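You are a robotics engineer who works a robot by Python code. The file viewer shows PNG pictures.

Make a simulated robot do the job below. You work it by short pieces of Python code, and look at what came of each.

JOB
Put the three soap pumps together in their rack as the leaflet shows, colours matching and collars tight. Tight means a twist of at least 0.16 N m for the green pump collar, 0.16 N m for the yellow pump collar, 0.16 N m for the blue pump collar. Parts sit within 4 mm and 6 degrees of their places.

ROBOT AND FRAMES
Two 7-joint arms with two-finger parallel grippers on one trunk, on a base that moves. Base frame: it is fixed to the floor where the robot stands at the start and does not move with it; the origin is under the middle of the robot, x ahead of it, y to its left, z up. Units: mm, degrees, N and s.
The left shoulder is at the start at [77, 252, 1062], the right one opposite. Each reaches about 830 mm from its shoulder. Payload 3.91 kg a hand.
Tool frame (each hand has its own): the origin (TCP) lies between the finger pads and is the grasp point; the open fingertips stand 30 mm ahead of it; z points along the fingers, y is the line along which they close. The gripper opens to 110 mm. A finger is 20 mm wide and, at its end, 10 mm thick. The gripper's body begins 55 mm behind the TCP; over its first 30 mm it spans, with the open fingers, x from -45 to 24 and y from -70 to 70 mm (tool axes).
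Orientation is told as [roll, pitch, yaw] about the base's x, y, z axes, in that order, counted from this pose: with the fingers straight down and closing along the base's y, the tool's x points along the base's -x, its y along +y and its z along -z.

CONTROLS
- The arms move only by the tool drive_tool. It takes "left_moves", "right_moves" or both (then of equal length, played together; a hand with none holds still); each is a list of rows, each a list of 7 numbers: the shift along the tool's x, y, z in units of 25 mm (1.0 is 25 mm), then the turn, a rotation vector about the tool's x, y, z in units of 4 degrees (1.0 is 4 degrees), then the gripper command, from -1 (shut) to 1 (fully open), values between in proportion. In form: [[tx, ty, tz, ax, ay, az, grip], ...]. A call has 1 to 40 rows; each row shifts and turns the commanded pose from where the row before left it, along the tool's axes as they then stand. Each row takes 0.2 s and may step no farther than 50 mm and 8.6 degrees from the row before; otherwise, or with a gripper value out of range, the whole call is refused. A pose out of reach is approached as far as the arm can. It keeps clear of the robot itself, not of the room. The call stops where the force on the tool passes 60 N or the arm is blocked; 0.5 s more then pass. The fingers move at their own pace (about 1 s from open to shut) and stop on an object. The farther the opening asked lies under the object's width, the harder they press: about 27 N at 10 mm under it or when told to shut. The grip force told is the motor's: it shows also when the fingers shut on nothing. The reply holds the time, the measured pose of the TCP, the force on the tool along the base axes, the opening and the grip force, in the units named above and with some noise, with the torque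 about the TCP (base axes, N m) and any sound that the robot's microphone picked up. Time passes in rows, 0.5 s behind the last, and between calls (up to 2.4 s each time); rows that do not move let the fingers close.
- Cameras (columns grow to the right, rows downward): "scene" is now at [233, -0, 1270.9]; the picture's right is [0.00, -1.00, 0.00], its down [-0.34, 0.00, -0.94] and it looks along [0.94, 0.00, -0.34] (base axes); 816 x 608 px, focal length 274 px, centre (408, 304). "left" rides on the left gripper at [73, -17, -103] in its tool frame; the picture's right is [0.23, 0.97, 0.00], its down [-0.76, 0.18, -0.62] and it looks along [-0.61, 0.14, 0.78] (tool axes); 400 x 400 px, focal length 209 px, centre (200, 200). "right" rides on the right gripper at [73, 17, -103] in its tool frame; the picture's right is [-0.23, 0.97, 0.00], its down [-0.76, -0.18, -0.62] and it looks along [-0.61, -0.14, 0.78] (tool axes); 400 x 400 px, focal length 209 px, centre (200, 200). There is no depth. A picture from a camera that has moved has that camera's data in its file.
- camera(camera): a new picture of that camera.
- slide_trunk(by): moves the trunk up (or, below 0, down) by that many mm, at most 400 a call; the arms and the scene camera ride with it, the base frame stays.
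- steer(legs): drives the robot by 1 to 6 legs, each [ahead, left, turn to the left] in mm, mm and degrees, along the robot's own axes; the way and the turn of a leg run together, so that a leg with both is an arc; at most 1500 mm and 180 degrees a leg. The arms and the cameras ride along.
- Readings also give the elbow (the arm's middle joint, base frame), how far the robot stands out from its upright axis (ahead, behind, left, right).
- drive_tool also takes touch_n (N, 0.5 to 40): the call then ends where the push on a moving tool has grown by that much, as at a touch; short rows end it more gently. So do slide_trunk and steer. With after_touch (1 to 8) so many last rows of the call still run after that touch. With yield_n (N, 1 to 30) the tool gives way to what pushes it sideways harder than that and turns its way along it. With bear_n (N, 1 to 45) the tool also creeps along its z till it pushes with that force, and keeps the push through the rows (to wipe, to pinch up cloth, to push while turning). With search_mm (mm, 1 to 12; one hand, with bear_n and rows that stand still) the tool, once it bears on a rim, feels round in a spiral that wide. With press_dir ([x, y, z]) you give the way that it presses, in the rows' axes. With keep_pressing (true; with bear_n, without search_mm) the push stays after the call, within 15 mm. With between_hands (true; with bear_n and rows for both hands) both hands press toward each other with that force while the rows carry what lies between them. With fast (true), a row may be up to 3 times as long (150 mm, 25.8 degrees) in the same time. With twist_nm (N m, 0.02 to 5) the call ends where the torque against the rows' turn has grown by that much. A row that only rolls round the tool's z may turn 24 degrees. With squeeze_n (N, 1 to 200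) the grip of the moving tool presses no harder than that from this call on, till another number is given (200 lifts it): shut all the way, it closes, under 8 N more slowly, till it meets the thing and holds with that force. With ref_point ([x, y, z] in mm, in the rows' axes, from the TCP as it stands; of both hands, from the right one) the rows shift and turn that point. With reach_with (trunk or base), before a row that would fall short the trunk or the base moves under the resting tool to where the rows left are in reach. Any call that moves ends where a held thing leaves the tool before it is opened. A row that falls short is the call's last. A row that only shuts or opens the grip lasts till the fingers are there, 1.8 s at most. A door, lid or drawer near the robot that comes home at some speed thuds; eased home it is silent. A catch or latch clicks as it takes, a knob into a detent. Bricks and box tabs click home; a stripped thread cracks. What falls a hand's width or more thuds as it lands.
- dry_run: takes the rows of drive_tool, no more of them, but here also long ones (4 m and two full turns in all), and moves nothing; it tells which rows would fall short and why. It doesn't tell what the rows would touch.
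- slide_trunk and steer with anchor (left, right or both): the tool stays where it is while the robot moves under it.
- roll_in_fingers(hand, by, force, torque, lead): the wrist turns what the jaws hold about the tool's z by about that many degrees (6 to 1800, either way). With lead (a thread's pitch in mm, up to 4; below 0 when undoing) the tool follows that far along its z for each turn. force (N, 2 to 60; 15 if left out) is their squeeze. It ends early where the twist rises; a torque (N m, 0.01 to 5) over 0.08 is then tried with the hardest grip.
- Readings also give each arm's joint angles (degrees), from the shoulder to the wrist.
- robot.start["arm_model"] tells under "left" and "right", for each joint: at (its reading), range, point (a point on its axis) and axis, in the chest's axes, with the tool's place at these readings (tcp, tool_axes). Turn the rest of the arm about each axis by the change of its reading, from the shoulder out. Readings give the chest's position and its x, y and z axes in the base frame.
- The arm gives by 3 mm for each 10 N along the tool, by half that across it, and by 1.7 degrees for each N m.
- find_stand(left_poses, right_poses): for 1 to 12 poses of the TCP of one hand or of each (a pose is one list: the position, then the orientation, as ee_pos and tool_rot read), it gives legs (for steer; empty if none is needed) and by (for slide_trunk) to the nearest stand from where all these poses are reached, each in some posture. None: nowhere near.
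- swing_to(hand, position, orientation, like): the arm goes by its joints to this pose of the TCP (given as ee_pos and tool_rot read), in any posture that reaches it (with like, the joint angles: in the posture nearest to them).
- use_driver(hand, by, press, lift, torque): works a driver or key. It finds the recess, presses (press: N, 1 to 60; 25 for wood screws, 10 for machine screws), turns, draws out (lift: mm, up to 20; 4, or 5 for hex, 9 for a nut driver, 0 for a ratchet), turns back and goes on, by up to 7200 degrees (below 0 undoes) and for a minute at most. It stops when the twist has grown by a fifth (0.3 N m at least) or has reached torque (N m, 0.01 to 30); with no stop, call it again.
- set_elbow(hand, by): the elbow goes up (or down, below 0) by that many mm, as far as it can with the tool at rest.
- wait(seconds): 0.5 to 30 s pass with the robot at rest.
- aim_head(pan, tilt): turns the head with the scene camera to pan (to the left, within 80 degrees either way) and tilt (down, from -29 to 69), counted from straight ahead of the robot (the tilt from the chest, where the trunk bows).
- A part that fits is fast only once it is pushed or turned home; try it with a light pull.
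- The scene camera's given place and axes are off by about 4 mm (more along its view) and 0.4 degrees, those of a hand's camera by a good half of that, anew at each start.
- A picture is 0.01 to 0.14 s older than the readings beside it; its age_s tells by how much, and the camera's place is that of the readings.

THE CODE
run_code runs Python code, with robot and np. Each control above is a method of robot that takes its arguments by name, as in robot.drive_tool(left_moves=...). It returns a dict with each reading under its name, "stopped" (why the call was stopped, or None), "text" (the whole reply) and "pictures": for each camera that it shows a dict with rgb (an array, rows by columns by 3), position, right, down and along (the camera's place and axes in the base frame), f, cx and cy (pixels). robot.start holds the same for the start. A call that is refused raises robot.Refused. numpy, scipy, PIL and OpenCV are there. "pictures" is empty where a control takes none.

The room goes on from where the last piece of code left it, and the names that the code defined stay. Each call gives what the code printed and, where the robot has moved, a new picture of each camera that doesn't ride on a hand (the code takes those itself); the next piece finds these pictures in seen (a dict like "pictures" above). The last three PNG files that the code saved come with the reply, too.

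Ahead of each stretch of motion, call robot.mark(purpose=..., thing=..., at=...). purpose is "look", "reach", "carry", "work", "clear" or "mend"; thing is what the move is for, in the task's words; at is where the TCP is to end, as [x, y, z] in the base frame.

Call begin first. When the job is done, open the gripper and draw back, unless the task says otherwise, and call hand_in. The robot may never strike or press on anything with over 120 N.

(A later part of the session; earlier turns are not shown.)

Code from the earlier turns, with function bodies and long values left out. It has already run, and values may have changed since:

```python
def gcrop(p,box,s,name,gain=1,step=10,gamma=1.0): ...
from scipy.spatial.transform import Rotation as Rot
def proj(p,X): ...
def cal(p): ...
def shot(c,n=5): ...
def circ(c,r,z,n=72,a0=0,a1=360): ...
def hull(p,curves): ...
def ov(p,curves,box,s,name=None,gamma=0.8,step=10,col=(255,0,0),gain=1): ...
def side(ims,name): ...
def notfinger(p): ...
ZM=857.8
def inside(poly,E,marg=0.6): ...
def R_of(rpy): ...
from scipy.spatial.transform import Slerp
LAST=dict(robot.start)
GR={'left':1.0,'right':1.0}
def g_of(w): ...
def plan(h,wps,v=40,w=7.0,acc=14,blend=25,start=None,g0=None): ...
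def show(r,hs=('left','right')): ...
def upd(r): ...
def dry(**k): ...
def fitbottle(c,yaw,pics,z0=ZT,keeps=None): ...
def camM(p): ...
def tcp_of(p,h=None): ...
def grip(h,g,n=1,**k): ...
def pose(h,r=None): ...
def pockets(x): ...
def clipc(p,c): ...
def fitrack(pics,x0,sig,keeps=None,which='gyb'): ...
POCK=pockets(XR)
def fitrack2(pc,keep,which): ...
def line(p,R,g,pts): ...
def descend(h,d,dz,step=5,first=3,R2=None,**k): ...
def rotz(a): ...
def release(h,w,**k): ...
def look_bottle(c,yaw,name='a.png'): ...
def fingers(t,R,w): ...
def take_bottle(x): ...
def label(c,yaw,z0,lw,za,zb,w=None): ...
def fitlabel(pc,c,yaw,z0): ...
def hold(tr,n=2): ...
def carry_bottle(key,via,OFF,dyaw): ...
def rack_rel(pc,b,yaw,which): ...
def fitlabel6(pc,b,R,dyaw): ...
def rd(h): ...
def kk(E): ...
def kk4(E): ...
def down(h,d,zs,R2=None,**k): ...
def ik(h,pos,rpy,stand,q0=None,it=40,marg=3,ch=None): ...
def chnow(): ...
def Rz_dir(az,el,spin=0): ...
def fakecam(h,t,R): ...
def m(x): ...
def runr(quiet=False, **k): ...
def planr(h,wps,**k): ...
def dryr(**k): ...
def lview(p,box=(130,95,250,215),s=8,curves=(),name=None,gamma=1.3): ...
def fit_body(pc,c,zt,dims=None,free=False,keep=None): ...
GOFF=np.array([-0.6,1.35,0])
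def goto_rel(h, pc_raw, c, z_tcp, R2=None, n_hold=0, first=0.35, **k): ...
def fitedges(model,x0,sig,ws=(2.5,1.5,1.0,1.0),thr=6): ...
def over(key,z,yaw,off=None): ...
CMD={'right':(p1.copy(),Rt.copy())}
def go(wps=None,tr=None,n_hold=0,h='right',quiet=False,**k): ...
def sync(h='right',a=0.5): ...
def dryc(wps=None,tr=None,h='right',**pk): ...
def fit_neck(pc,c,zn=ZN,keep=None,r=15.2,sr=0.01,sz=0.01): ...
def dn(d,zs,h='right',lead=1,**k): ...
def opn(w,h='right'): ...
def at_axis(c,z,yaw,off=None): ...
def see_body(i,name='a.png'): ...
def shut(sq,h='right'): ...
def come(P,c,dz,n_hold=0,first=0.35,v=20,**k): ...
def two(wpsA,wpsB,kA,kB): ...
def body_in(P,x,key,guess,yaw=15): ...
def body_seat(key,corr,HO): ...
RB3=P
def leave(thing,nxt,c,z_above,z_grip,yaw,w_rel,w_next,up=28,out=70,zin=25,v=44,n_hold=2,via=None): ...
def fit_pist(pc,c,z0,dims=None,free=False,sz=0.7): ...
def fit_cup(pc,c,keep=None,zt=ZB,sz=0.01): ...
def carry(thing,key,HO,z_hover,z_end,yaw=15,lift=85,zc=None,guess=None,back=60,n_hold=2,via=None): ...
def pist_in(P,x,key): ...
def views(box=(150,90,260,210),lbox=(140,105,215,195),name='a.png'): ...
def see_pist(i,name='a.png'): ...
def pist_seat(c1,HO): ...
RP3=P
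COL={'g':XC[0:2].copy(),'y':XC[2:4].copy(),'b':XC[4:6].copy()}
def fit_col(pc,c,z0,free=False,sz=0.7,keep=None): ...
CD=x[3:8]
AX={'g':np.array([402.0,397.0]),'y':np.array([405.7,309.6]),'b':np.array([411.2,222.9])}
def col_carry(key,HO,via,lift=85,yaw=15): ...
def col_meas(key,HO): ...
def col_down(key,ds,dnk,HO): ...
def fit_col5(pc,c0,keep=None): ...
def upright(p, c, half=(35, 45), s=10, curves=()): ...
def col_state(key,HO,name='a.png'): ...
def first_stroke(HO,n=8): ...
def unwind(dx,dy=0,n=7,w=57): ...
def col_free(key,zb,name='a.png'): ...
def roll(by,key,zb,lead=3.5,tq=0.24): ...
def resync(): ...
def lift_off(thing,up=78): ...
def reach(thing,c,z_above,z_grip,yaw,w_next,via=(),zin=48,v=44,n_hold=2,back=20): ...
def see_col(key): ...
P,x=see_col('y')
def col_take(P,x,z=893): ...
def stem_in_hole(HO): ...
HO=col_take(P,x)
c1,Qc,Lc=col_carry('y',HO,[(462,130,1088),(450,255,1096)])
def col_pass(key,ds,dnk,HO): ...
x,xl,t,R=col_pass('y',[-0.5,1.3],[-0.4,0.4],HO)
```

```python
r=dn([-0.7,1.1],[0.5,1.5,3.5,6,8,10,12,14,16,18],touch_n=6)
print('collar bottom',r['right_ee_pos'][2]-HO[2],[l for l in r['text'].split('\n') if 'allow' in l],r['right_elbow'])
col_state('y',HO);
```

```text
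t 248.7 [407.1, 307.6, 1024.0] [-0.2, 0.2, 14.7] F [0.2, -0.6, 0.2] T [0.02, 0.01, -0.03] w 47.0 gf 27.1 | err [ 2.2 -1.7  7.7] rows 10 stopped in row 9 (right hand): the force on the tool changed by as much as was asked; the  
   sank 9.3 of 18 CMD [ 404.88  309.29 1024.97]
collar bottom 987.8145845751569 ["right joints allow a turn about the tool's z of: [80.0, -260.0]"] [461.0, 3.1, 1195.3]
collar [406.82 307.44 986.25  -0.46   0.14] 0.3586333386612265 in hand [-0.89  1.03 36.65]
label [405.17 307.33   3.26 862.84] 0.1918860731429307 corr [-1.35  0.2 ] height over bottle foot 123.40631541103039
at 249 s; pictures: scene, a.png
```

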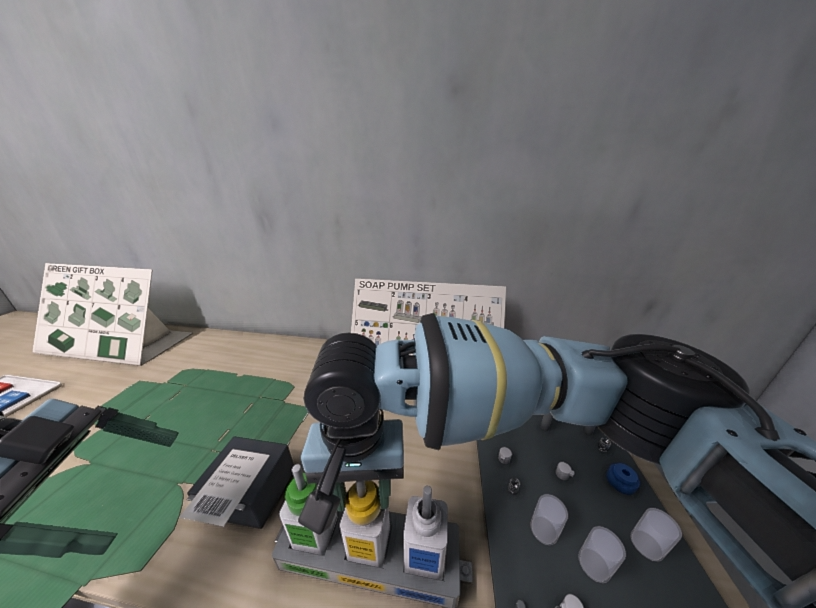

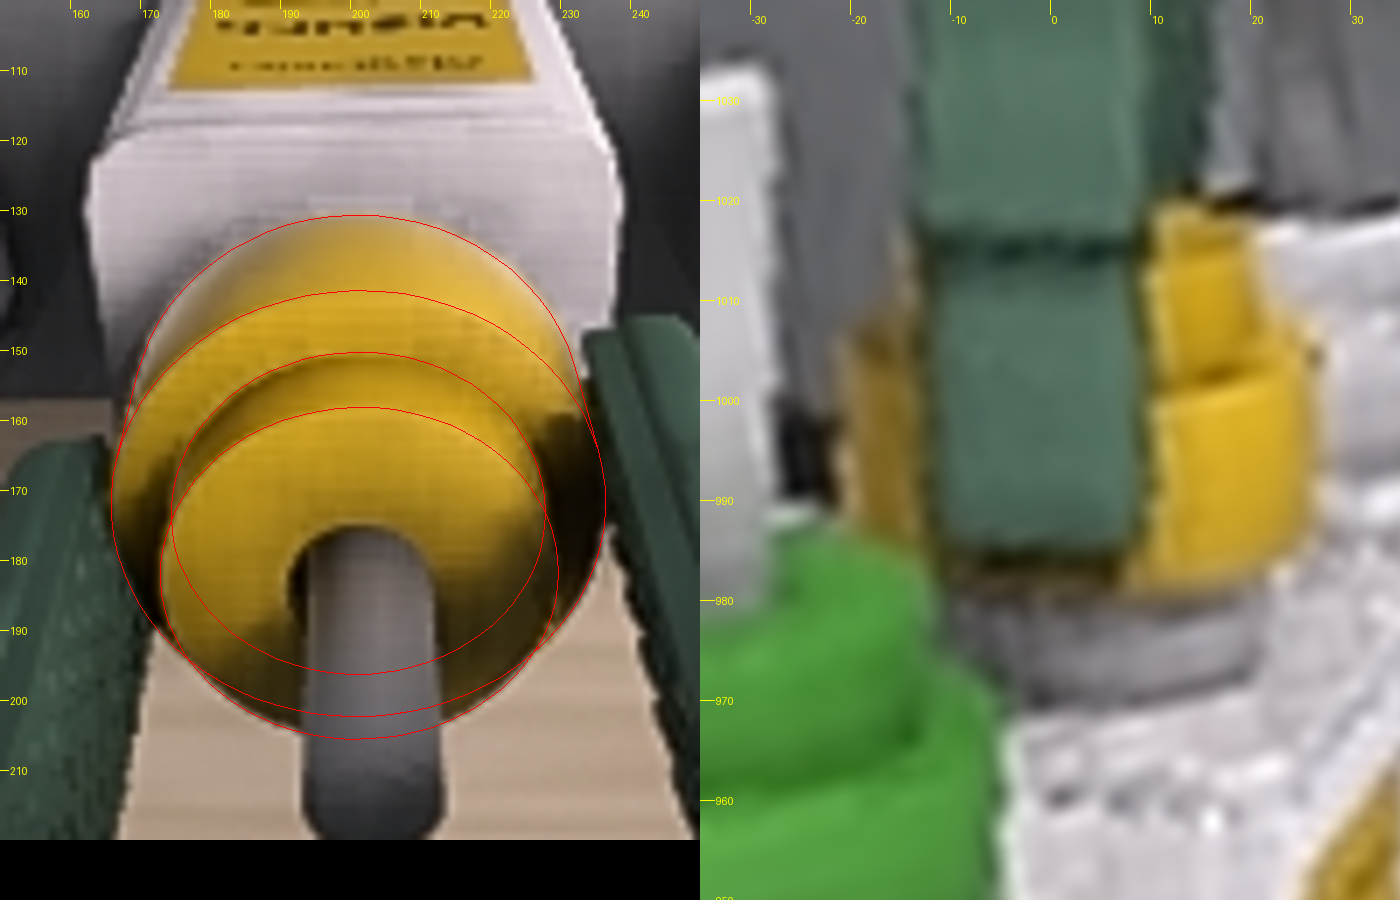

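```python
robot.mark(purpose='work',thing='yellow pump collar',at=[406,308,1013])
r=first_stroke(HO); assert not r['stopped']
def roll(by,key,dz,lead=3.8,tq=0.24):
    r=upd(robot.roll_in_fingers(hand='right',by=by,force=15,torque=tq,lead=lead)); show(r,['right']); print(r['right_elbow'])
    GR['right']=g_of(r['right_width']); resync()
    return col_free(key,r['right_ee_pos'][2]-dz)
roll(1300,'y',HO[2]);
```

```text
R t 250.7 [404.9, 307.3, 1023.0] [0.0, 0.1, -49.3] F [0.7, -0.2, 5.3] T [0.02, 0.07, 0.08] w 47.0 gf 26.5 q [109.2, 2.6, -86.3, 98.2, 89.7, -93.6, 154.9]
   >> None ["right joints allow a turn about the tool's z of: [20.0, -320.0]"]
collar bottom 986.8145845751569
R t 317.8 [405.9, 308.5, 1012.2] [0.5, 0.0, 21.9] F [0.3, 1.2, 0.0] T [0.0, 0.02, -0.02] w 70.7 gf 0.0 q [91.2, -0.6, -70.0, 98.6, 73.0, -111.3, 80.5]
   >> the twist at the wrist rose to the torque asked for ['fingers rolled: 858.0', 'strokes: 7', 'stopped: the twist at the wrist rose to the torque asked for']
[441.6, 16.5, 1098.9]
collar [406.92 307.75 976.29  -0.34   0.08] 0.18991739127890803 in hand [-1.6   1.17 36.66] bottom by reading 975.5568968543408
at 318 s; pictures: scene, a.png
```

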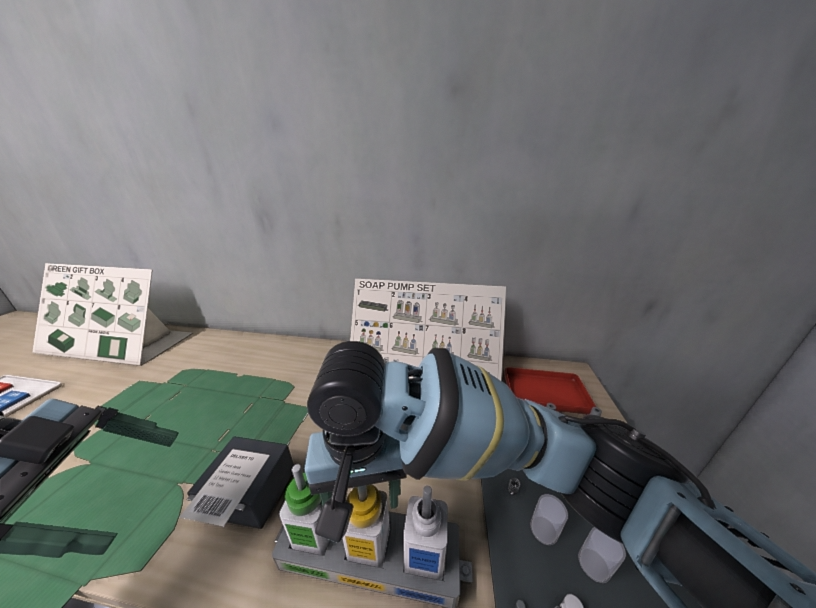

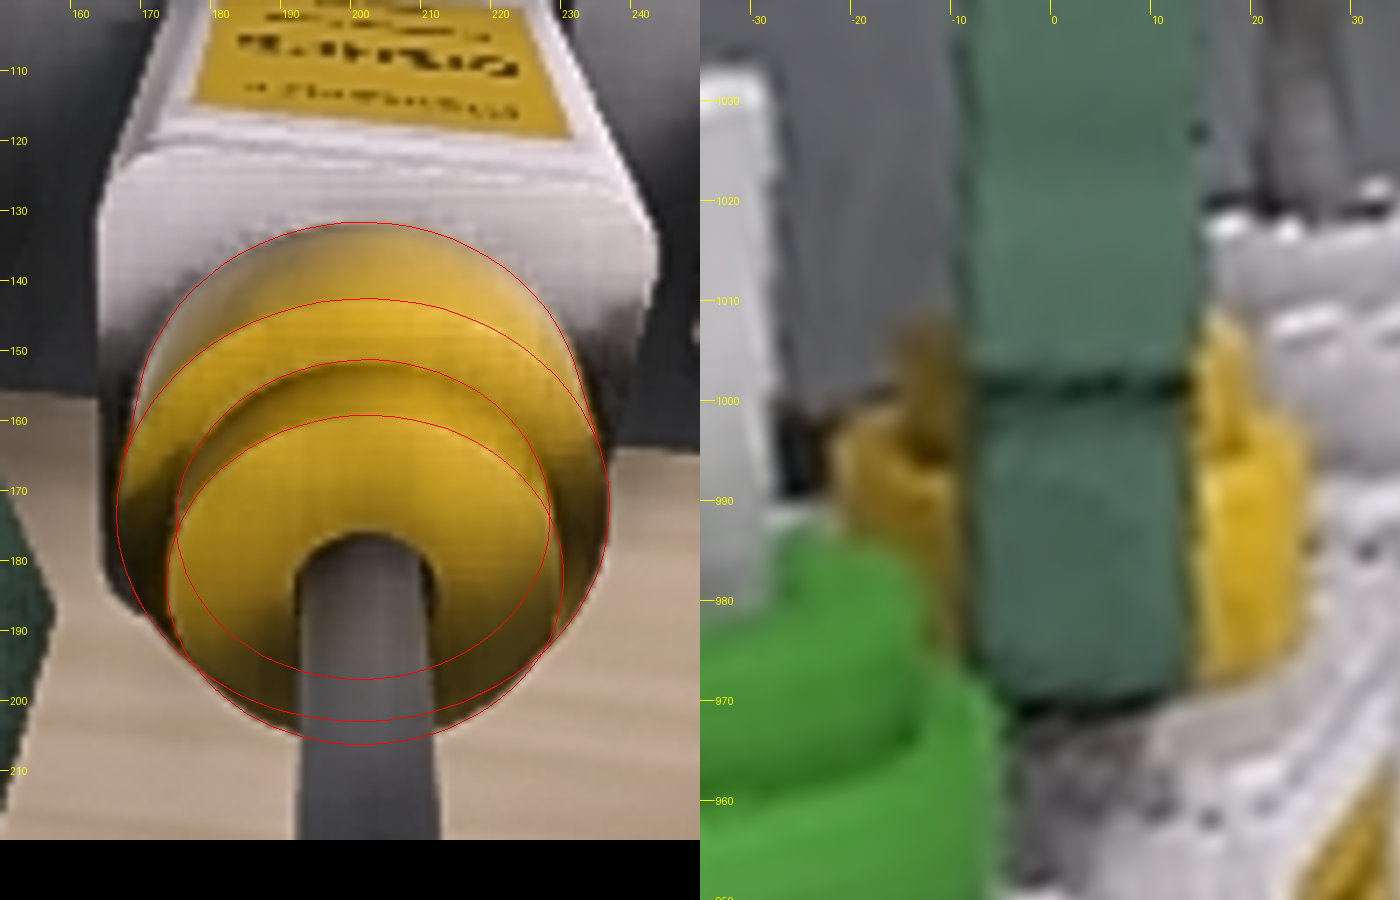

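```python
p,R=CMD['right']; robot.mark(purpose='clear',thing='yellow pump collar',at=list(p+[0,0,72]))
go([(p+[0,0,72],R)],v=30,acc=16)
reach('blue pump collar',COL['b']+[2,1],928,893,8,64,via=[(470,265,1088)])
P,x=see_col('b')
```

```text
t 319.3 [406.8, 308.3, 1085.7] [0.4, 0.0, 21.9] F [0.5, 0.1, -0.9] T [-0.02, -0.01, 0.0] w 70.7 gf 0.1 | err [ 0.9 -0.2  1.5] rows 5  
t 322.9 [611.6, -132.2, 926.6] [-0.1, 0.2, 8.5] F [-0.7, 0.5, 0.5] T [-0.03, 0.0, -0.01] w 63.9 gf 0.0 | err [ 3.1  0.2 -1.4] rows 18  
elbow [365.1, -305.0, 1154.5] [97.7, 61.0, -85.9, 91.7, 83.7, -83.5, 32.3]
[ 607.64 -131.54  857.7 ] 0.1857589869774433 [ 612.5  -133.5   927.26] [-5.25  0.54]
at 323 s; pictures: scene, a.png
```

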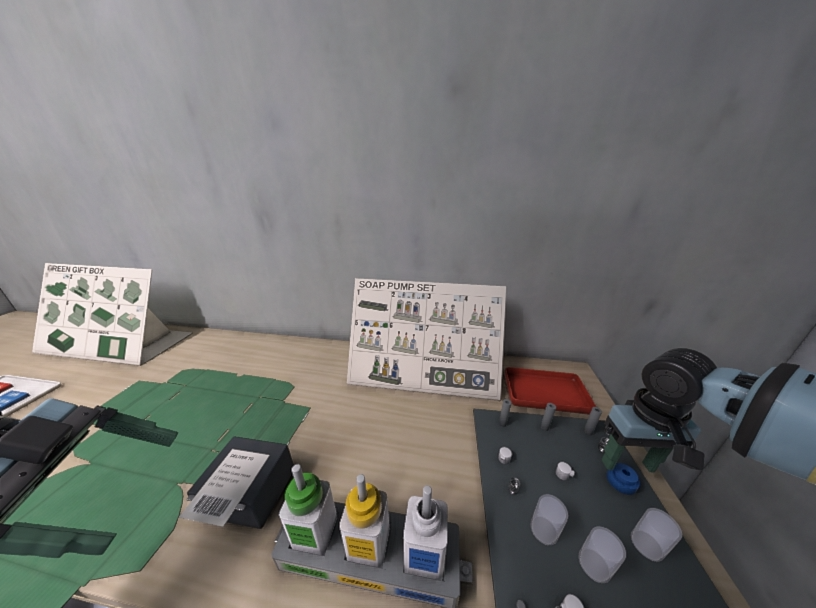

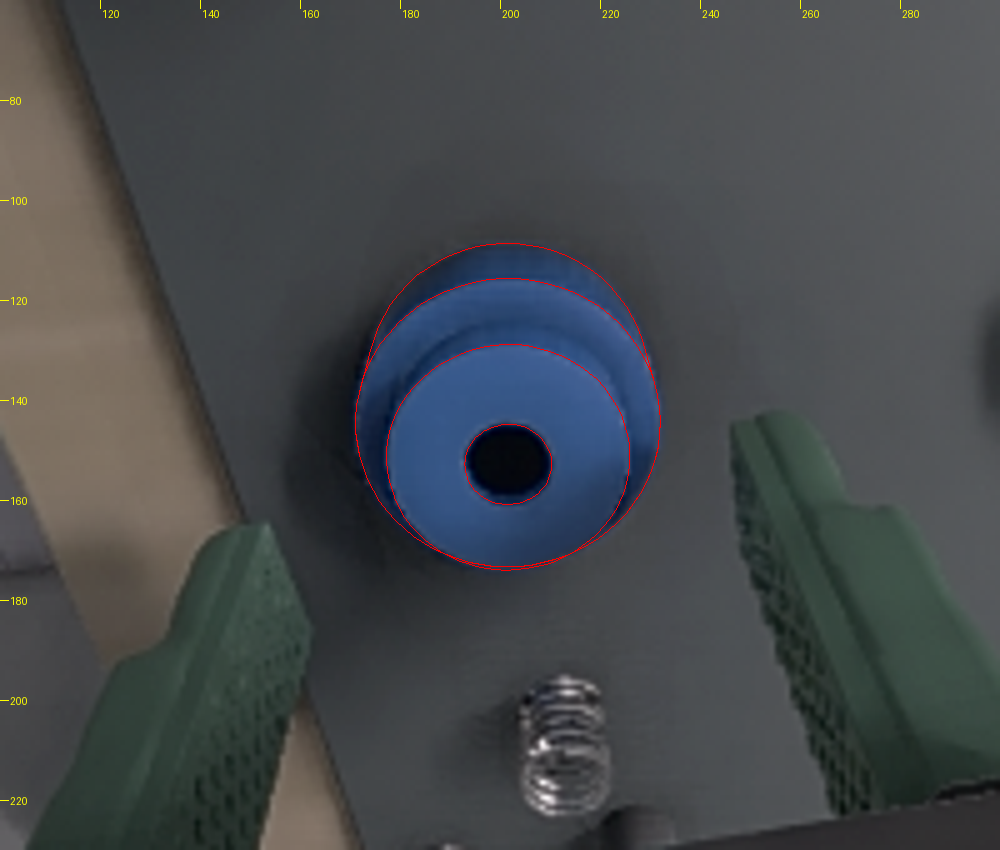

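```python
RC3=P
CMD['right']=(rd('right')[0],R_of([-0.05,0.1,8.45]))
HO=col_take(P,x)
AX['b']=np.array([411.3,222.0])
c1,Qc,Lc=col_carry('b',HO,[(460,135,1096)])
cs=stem_in_hole(HO)
```

```text
shift [-5.25  0.54] dz -33.6
t 324.4 [606.4, -132.4, 895.1] [-0.1, 0.2, 8.5] F [0.9, -0.4, 0.3] T [-0.01, 0.02, -0.01] w 63.9 gf 0.1 | err [ 0.1 -0.7  2.1] rows 5  
t 325.4 [606.6, -132.2, 895.2] F [0.5, 1.2, -0.4] w 45.1 gf 26.6 
in hand [-1.37  1.13 36.56] 0.18615169907268558
t 329.9 [413.0, 221.5, 1071.1] [0.2, -0.3, 15.1] F [-0.1, -0.6, -0.2] T [0.02, -0.01, -0.01] w 45.1 gf 26.8 | err [2.7 0.9 2.5] rows 22  
in hand [-1.25  1.01 36.71] 0.2293148470778963
label [411.66 221.54   2.43 861.83] 0.17834165036300248 held [ 412.68  221.35 1033.09] corr [-0.72  0.5 ]
neck foot [411.99 221.81  18.75] 0.25616158053715193 58 [-0.69  0.46]
stem [412.24 221.02] 0.03493421345724351 2 [-0.52 -0.47]
at 330 s; pictures: scene, a.png, b.png
```

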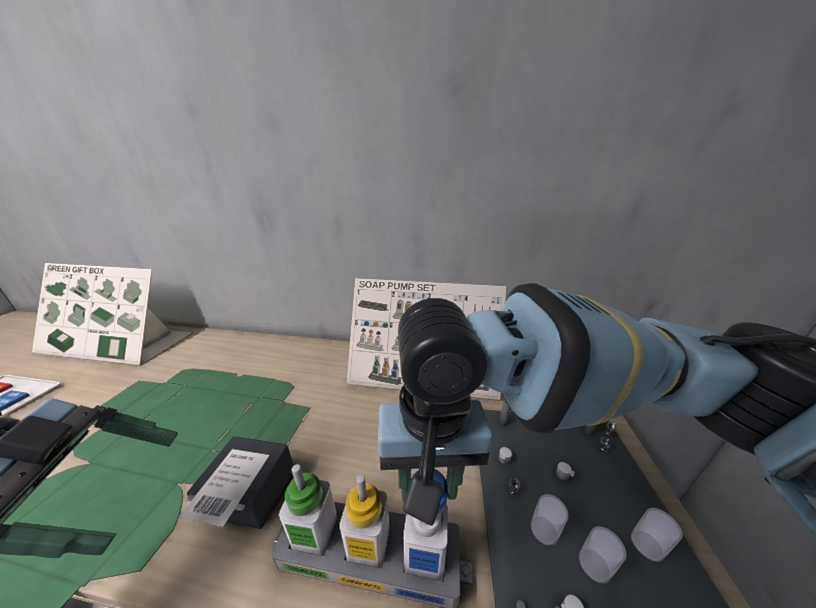

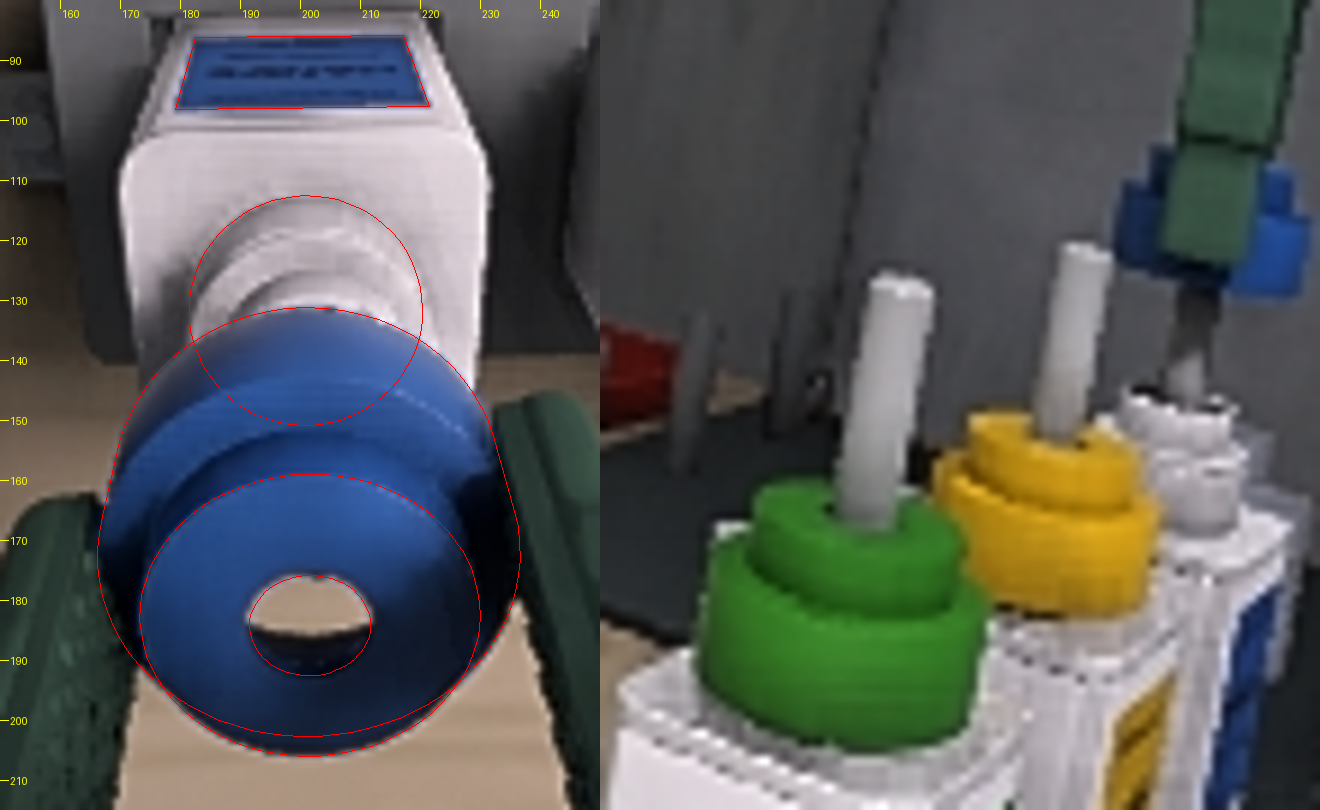

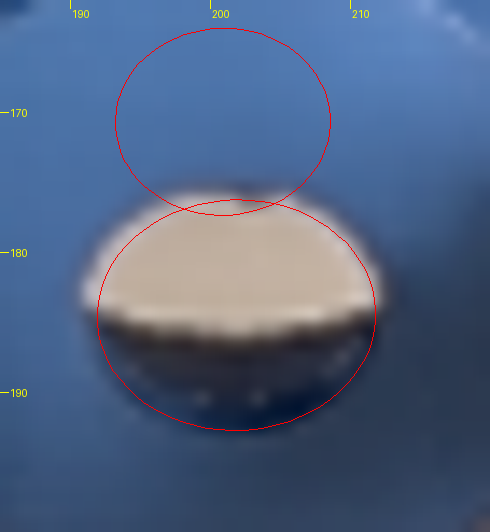

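```python
x,xl,t,R=col_pass('b',[-0.7,0.6],[-0.6,0.4],HO)
```

```text
t 332.4 [410.6, 220.9, 1032.3] [0.2, -0.3, 15.1] F [0.1, -0.5, 0.0] T [0.02, 0.01, 0.03] w 45.1 gf 26.5 | err [ 0.9 -0.1  0.8] rows 11  
collar bottom 995.7381965540438
collar [409.72 222.35 995.72   0.16  -0.29] 0.20332854974894568 in hand [-1.45  0.92 36.8 ]
label [409.88 222.08   3.14 862.94] 0.18595134447377668 corr [0.46 0.03] height over bottle foot 132.78514817189728
at 332 s; pictures: scene, a.png
```

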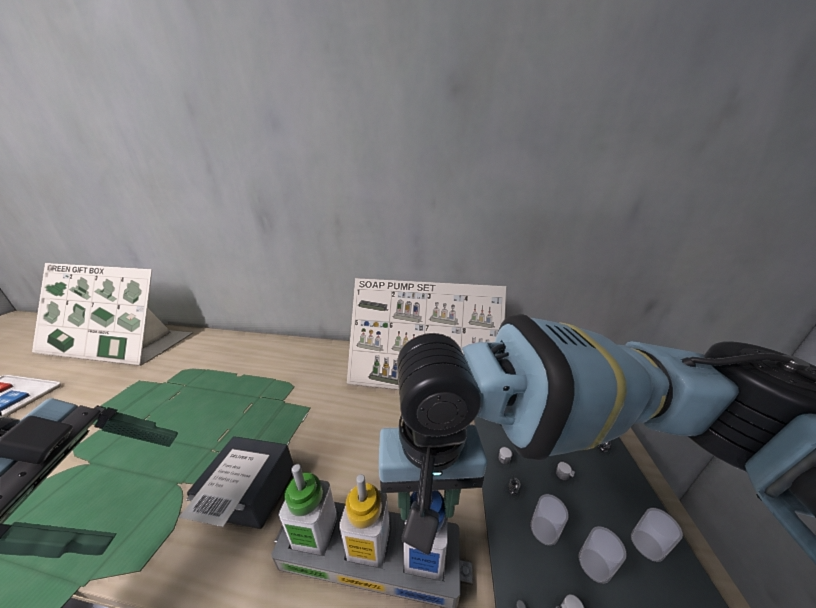

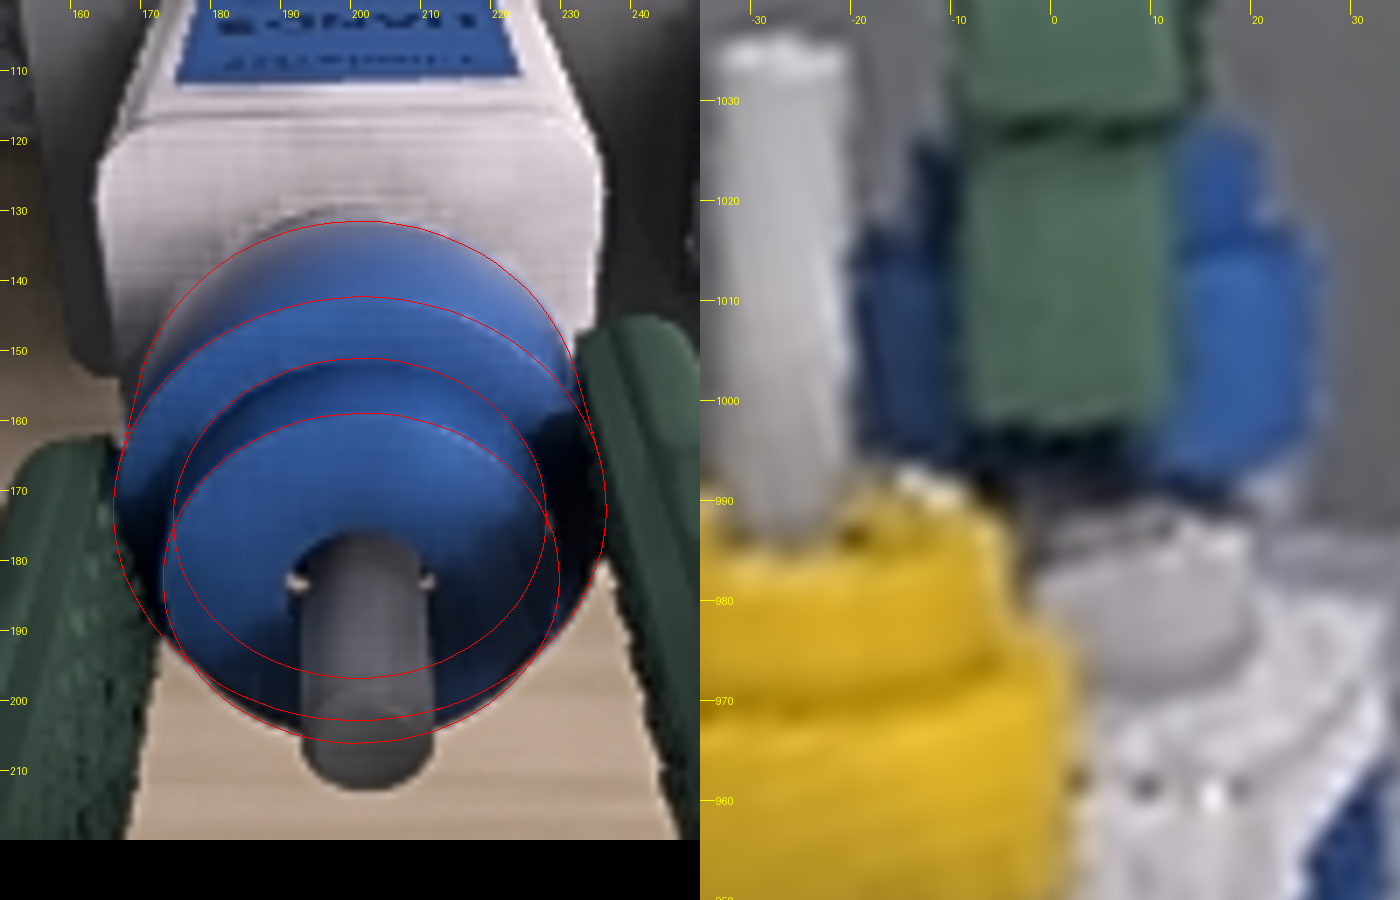

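```python
r=dn([1.0,-0.1],[0.5,1.5,3.5,6,8,10,12,14,16,18],touch_n=6)
print('collar bottom',r['right_ee_pos'][2]-HO[2],[l for l in r['text'].split('\n') if 'allow' in l],r['right_elbow'])
x,xl,t,R=col_state('b',HO,'b.png')
assert r['stopped'] and x[2]-xl[3]<126 and abs(x[4])<1.5
robot.mark(purpose='work',thing='blue pump collar',at=[411,221,1013])
r=first_stroke(HO); assert not r['stopped']
roll(1300,'b',HO[2]);
```

```text
t 334.6 [411.1, 221.1, 1023.0] [0.0, -0.2, 15.0] F [0.4, -0.5, 0.4] T [-0.13, 0.01, 0.03] w 45.1 gf 26.9 | err [0.4 0.2 9.5] rows 10 stopped in row 8 (right hand): the force on the tool changed by as much as was asked; the  
   sank 9.3 of 18 CMD [ 410.67  220.86 1022.22]
collar bottom 986.4381965540439 ["right joints allow a turn about the tool's z of: [80.0, -260.0]"] [469.5, -81.0, 1189.0]
collar [411.56 221.55 986.76  -0.58  -0.23] 0.3518415319616188 in hand [-1.55  0.92 36.93]
label [409.93 221.4    2.43 863.11] 0.185541515068314 corr [-1.33  0.15] height over bottle foot 123.65180927783103
R t 336.6 [412.1, 222.2, 1023.3] [0.1, 0.0, -48.8] F [-0.3, -3.3, 2.3] T [-0.24, -0.06, 0.03] w 45.1 gf 26.9 q [107.8, 17.1, -84.4, 113.5, 89.7, -95.4, 155.2]
   >> None ["right joints allow a turn about the tool's z of: [20.0, -320.0]"]
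collar bottom 986.7381965540438
R t 402.5 [410.3, 221.9, 1013.9] [0.0, -0.1, 54.8] F [-0.5, 0.8, -0.3] T [0.0, -0.01, 0.0] w 67.9 gf 0.0 q [93.3, 14.7, -71.6, 113.7, 80.0, -108.9, 49.8]
   >> the twist at the wrist rose to the torque asked for ['fingers rolled: 839.0', 'strokes: 7', 'stopped: the twist at the wrist rose to the torque asked for']
[456.7, -69.9, 1110.8]
collar [409.36 221.91 977.58  -0.21   0.63] 0.20252821227426984 in hand [-0.39  1.05 37.79] bottom by reading 976.1122988347738
at 403 s; pictures: scene, b.png, a.png
```

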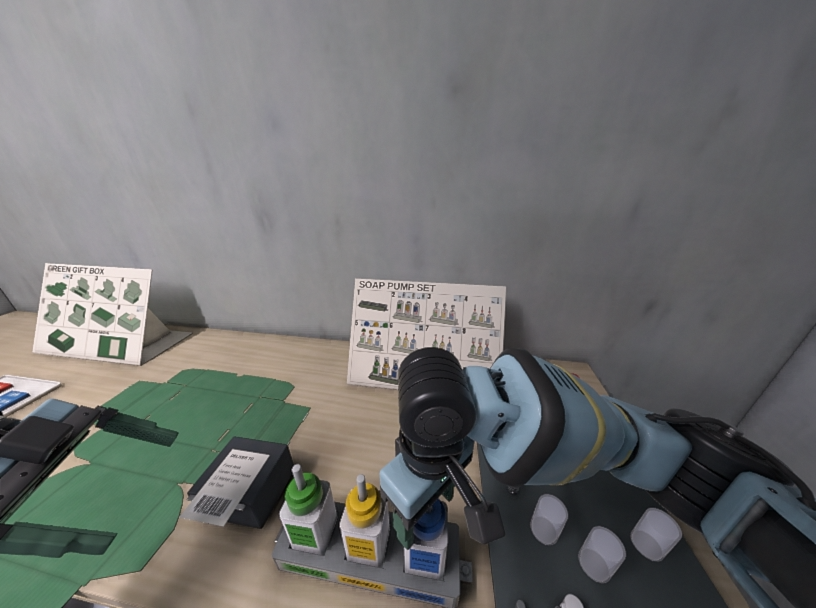

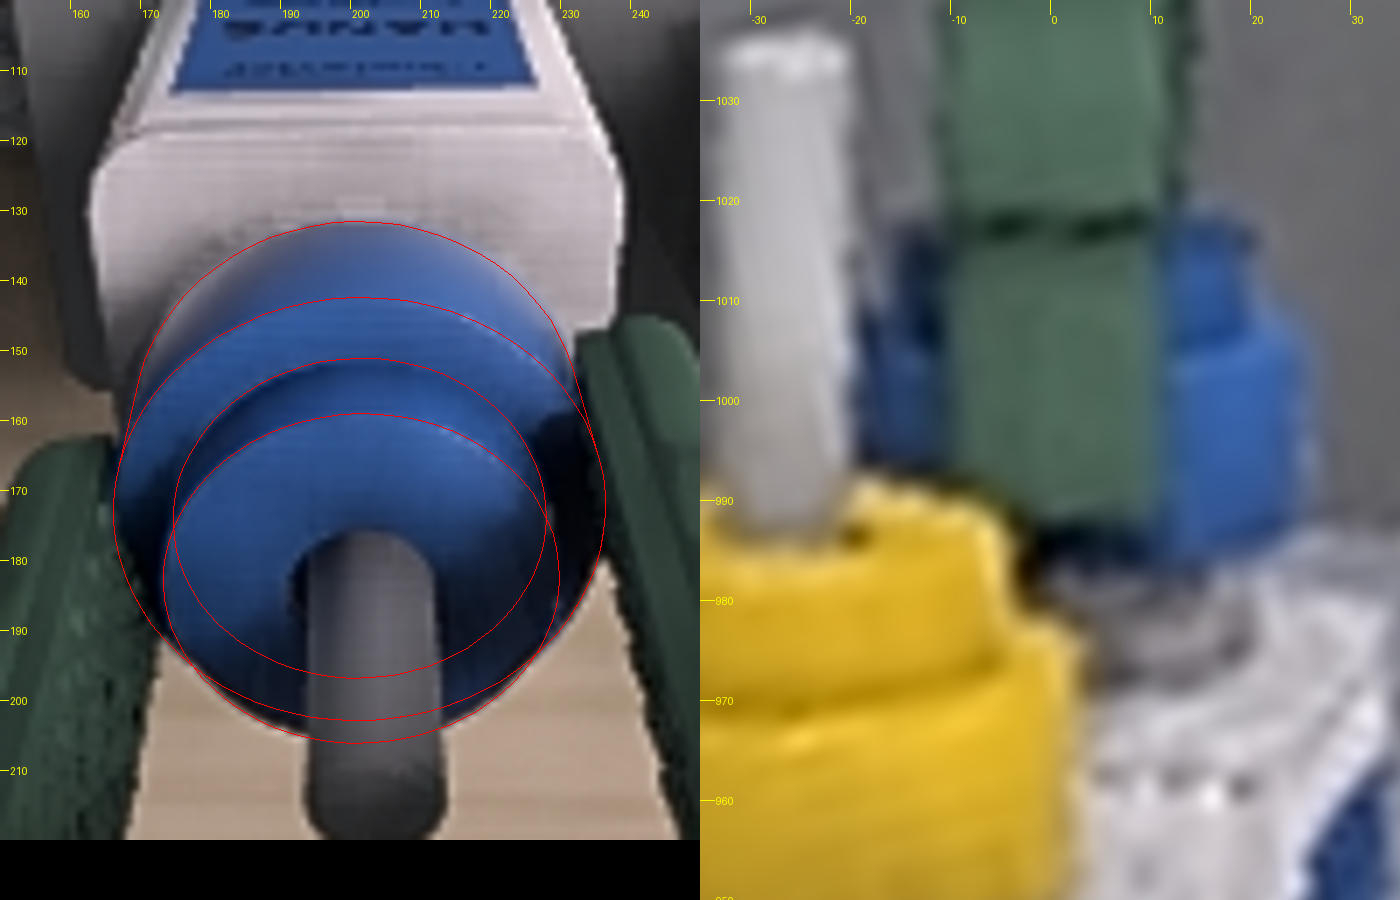

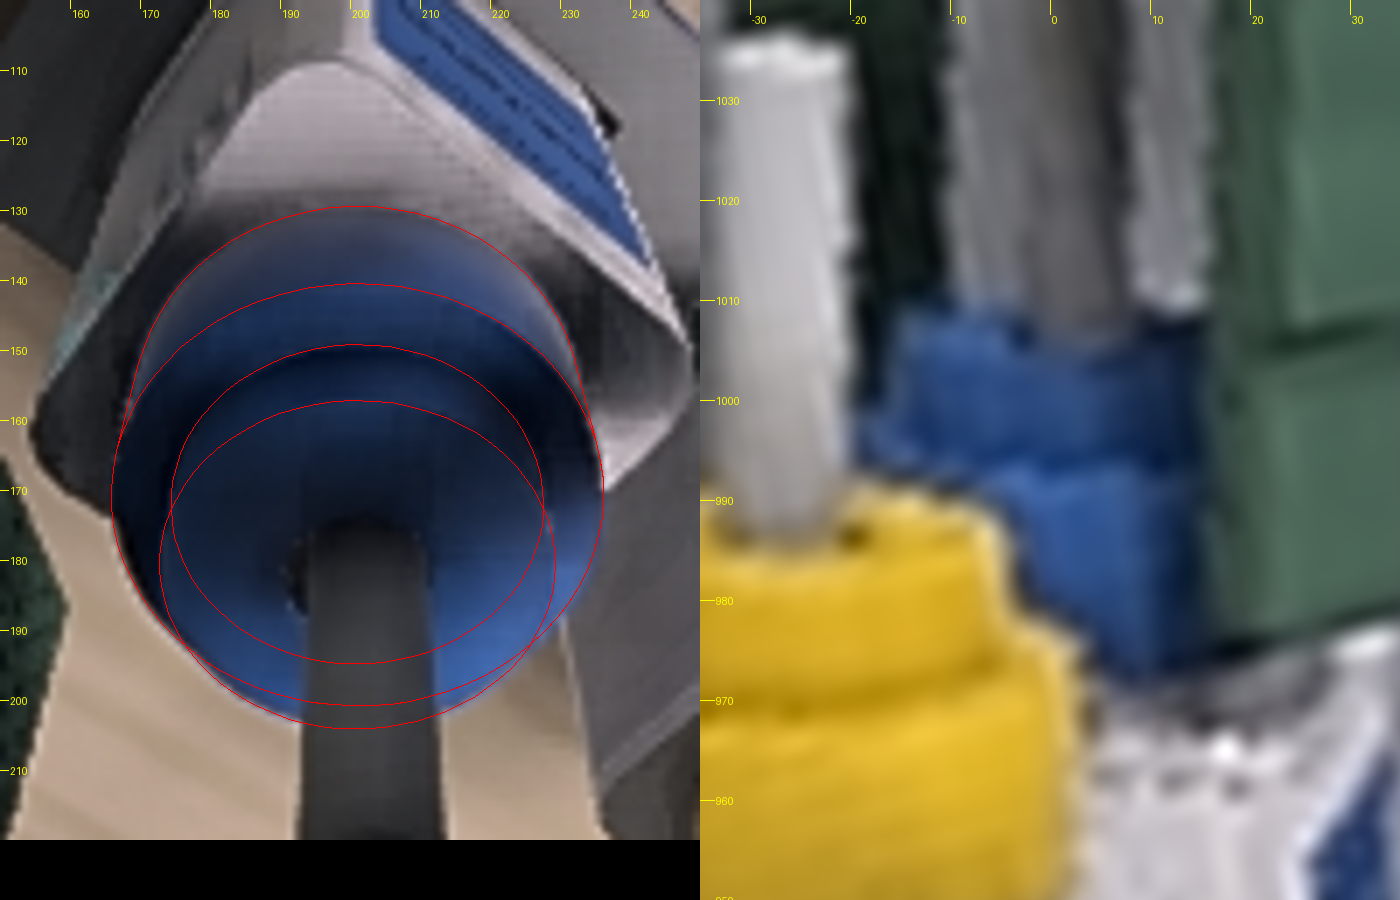

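```python
SPR=[np.array([547.0,74.0]),np.array([672.8,-126.8]),np.array([719.8,-156.0])]
p,R=CMD['right']; robot.mark(purpose='clear',thing='blue pump collar',at=list(p+[0,0,72]))
go([(p+[0,0,72],R)],v=30,acc=16)
reach('spring',SPR[0]+[0,0.5],926,900,15,34,via=[(465,175,1086)],zin=50,back=12)
P=shot('right',8);Pc=cal(P); t,R=tcp_of(P); print(t)
ov(Pc,[circ(SPR[0],9,ZM),circ(SPR[0],9,ZM+27)],(165,115,235,185),14,'a.png',gamma=0.8)
side([gcrop(cal(RP3),(120,125,175,205),10,None,gamma=0.8),gcrop(cal(RB3),(150,60,205,140),10,None,gamma=0.8)],'b.png')
Lc=cal(shot('left',8)); lview(Lc,(135,100,225,190),11,name='c.png');
```

```text
t 404.0 [411.5, 220.2, 1087.2] [0.0, -0.2, 54.8] F [0.4, -0.8, -0.2] T [-0.04, 0.0, -0.01] w 67.9 gf 0.1 | err [ 1.2 -1.7  1.3] rows 5  
t 406.4 [547.0, 71.7, 925.6] [-0.1, 0.1, 14.9] F [0.7, 0.3, 0.1] T [0.01, 0.01, -0.01] w 33.9 gf 0.1 | err [ 0.2 -1.3 -0.4] rows 12  
elbow [428.2, -211.1, 1134.4] [96.9, 40.4, -87.0, 103.3, 79.2, -87.1, 58.0]
[545.76  70.48 924.36]
at 406 s; pictures: scene, a.png, b.png, c.png
```

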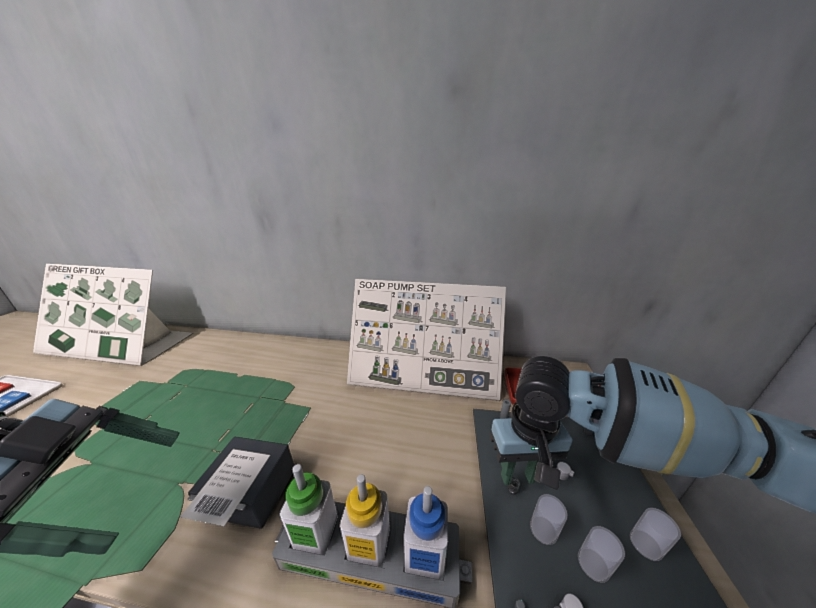

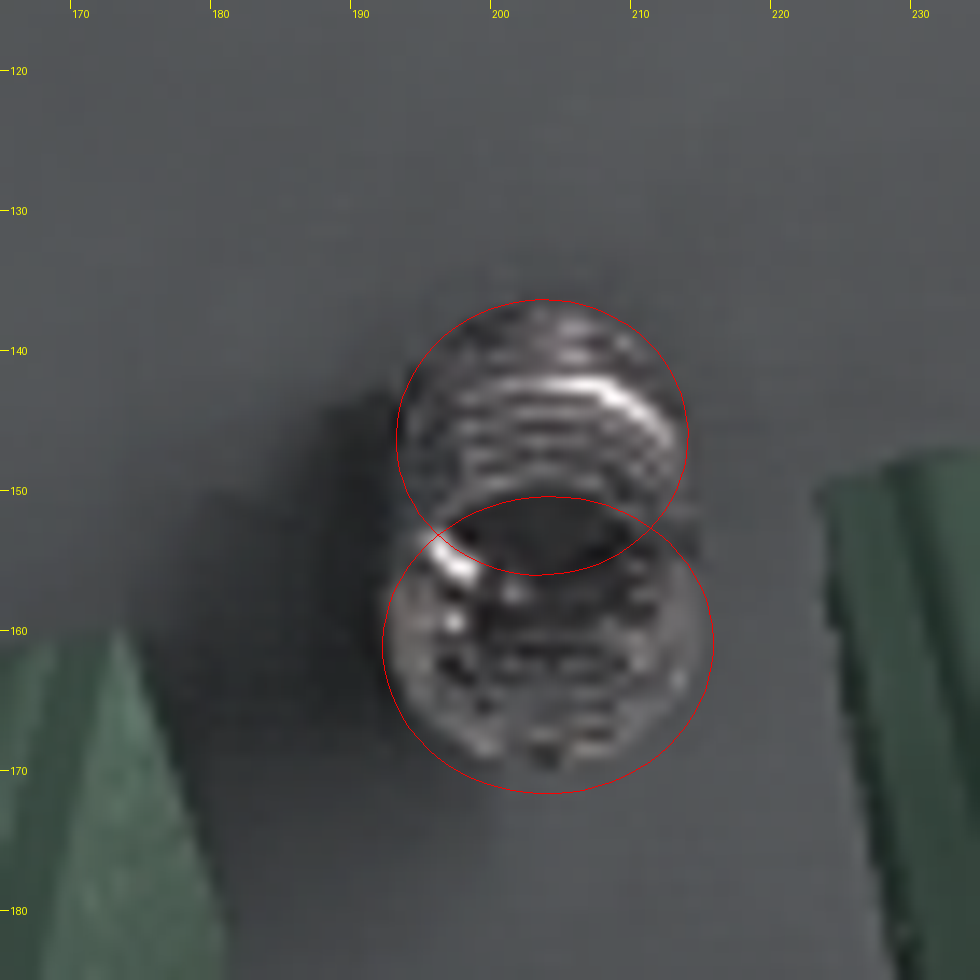

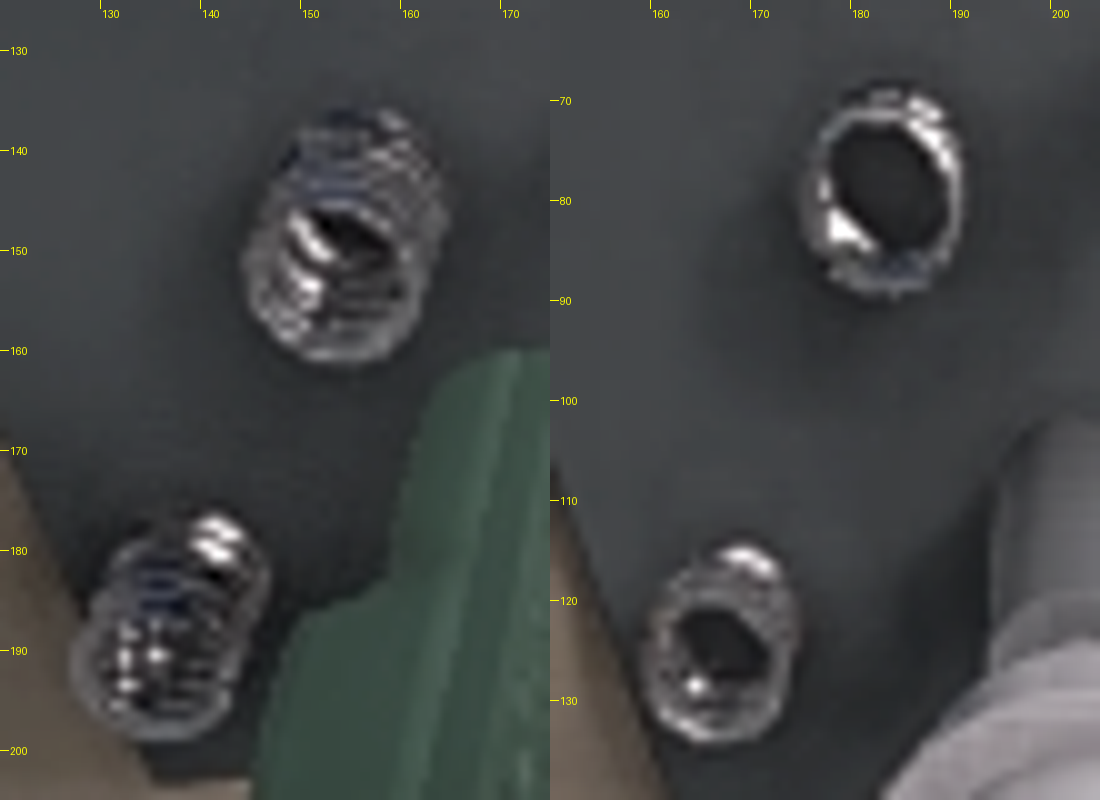

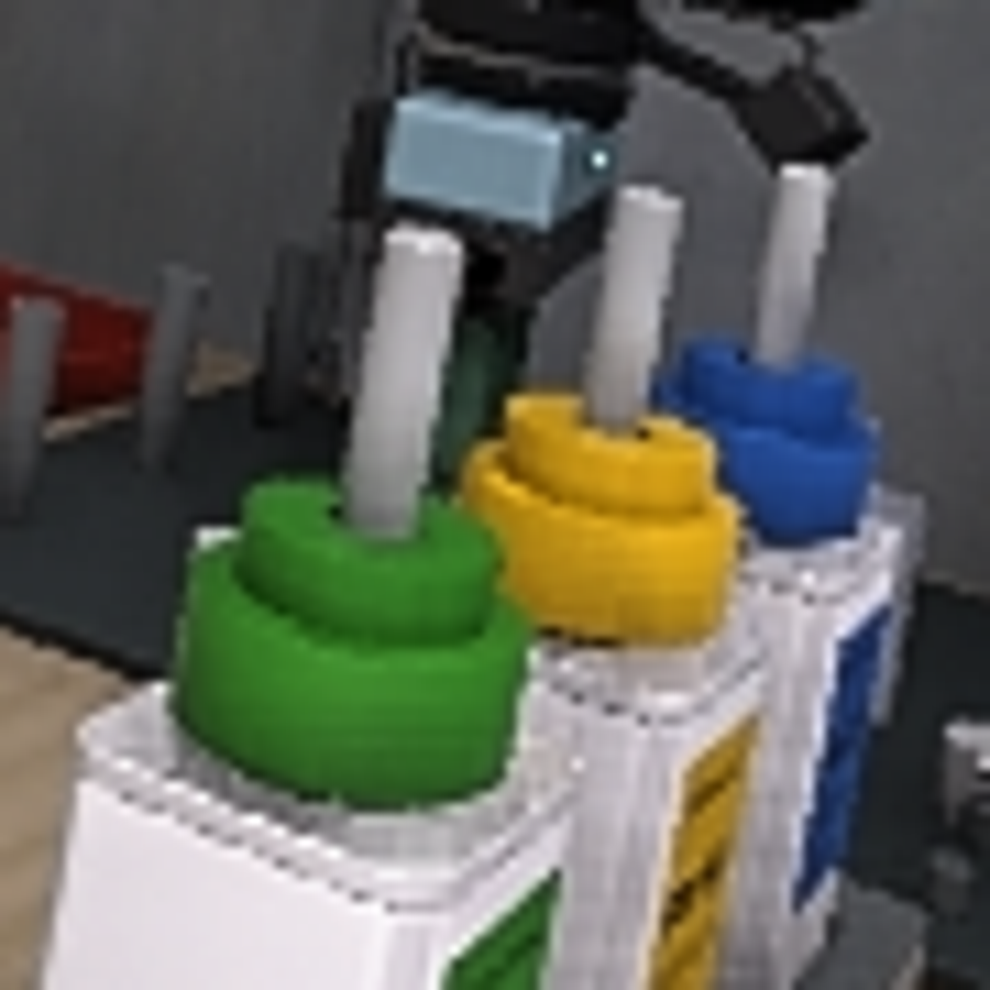

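```python
SD=np.array([8.7,23.0])
def fit_spr(pc,c,z0,free=False,keep=None):
    nfk=notfinger(pc); kf=(lambda E:nfk(E)&keep(E)) if keep else nfk
    m=lambda x:[(pc,hull(pc,[circ(x[:2],x[2],z0+0.5),circ(x[:2],x[2],z0+x[3])]),kf)]
    x,Es,e=fitedges(m,np.r_[c[:2],SD],[3,3]+([1,3] if free else [.01,.01]),ws=(2,1.2,1,1),thr=3)
    return x,e,[m(x)[0][1],circ(x[:2],x[2]-1.6,z0+x[3])]
dzc=t[2]-LAST['right_ee_pos'][2]
x,e,cur=fit_spr(Pc,SPR[0],ZM+0.7*dzc,free=True); print(x,e,x[:2]-(t+R@GOFF)[:2])
for Pq,i in ((RP3,1),(RP3,2),(RB3,1),(RB3,2)): print(i,fit_spr(cal(Pq),SPR[i],ZM,free=True)[:2])
def spr_take(P,x):
    come(P,x,895.5-LAST['right_ee_pos'][2]); r=shut(8); assert 13<r['right_width']<19
    zt=r['right_ee_pos'][2]
    Q=shot('right',8);Qc=cal(Q); t,R=tcp_of(Q); z0=t[2]-(zt-ZM)
    xb,e,cur=fit_spr(Qc,(t+R@GOFF)[:2],z0); HO=R.T@(np.r_[xb[:2],z0]-t); print('in hand',HO,e)
    sync(a=0.7); return HO,ov(Qc,cur,(175,135,230,200),10,None,gamma=0.7)
assert np.abs(x[:2]-SPR[0]).max()<2
HO,im=spr_take(P,x); im.save('a.png')
```

```text
[547.08  73.81   8.6   25.12] 0.34325145477361535 [1.08 1.87]
1 (array([ 674.33, -127.9 ,    8.21,   21.42]), 0.3490080558588667)
2 (array([ 720.74, -154.38,    8.68,   21.48]), 0.4217600648647692)
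1 (array([ 673.52, -126.95,    8.43,   21.77]), 0.5032038249814016)
2 (array([ 723.03, -157.53,    8.82,   16.62]), 0.4387948156547976)
   shift [1.08 1.87] dz -30.1
t 407.7 [550.3, 72.9, 897.3] [-0.1, 0.1, 14.9] F [0.7, 0.1, -0.2] T [-0.03, 0.0, -0.02] w 33.9 gf 0.0 | err [ 2.4 -2.   1.4] rows 4  
t 409.2 [550.3, 72.9, 897.2] F [0.3, 0.2, 0.5] w 17.5 gf 5.6 
in hand [ 0.06  1.69 39.4 ] 0.3085726937986908
at 409 s; pictures: scene, a.png
```

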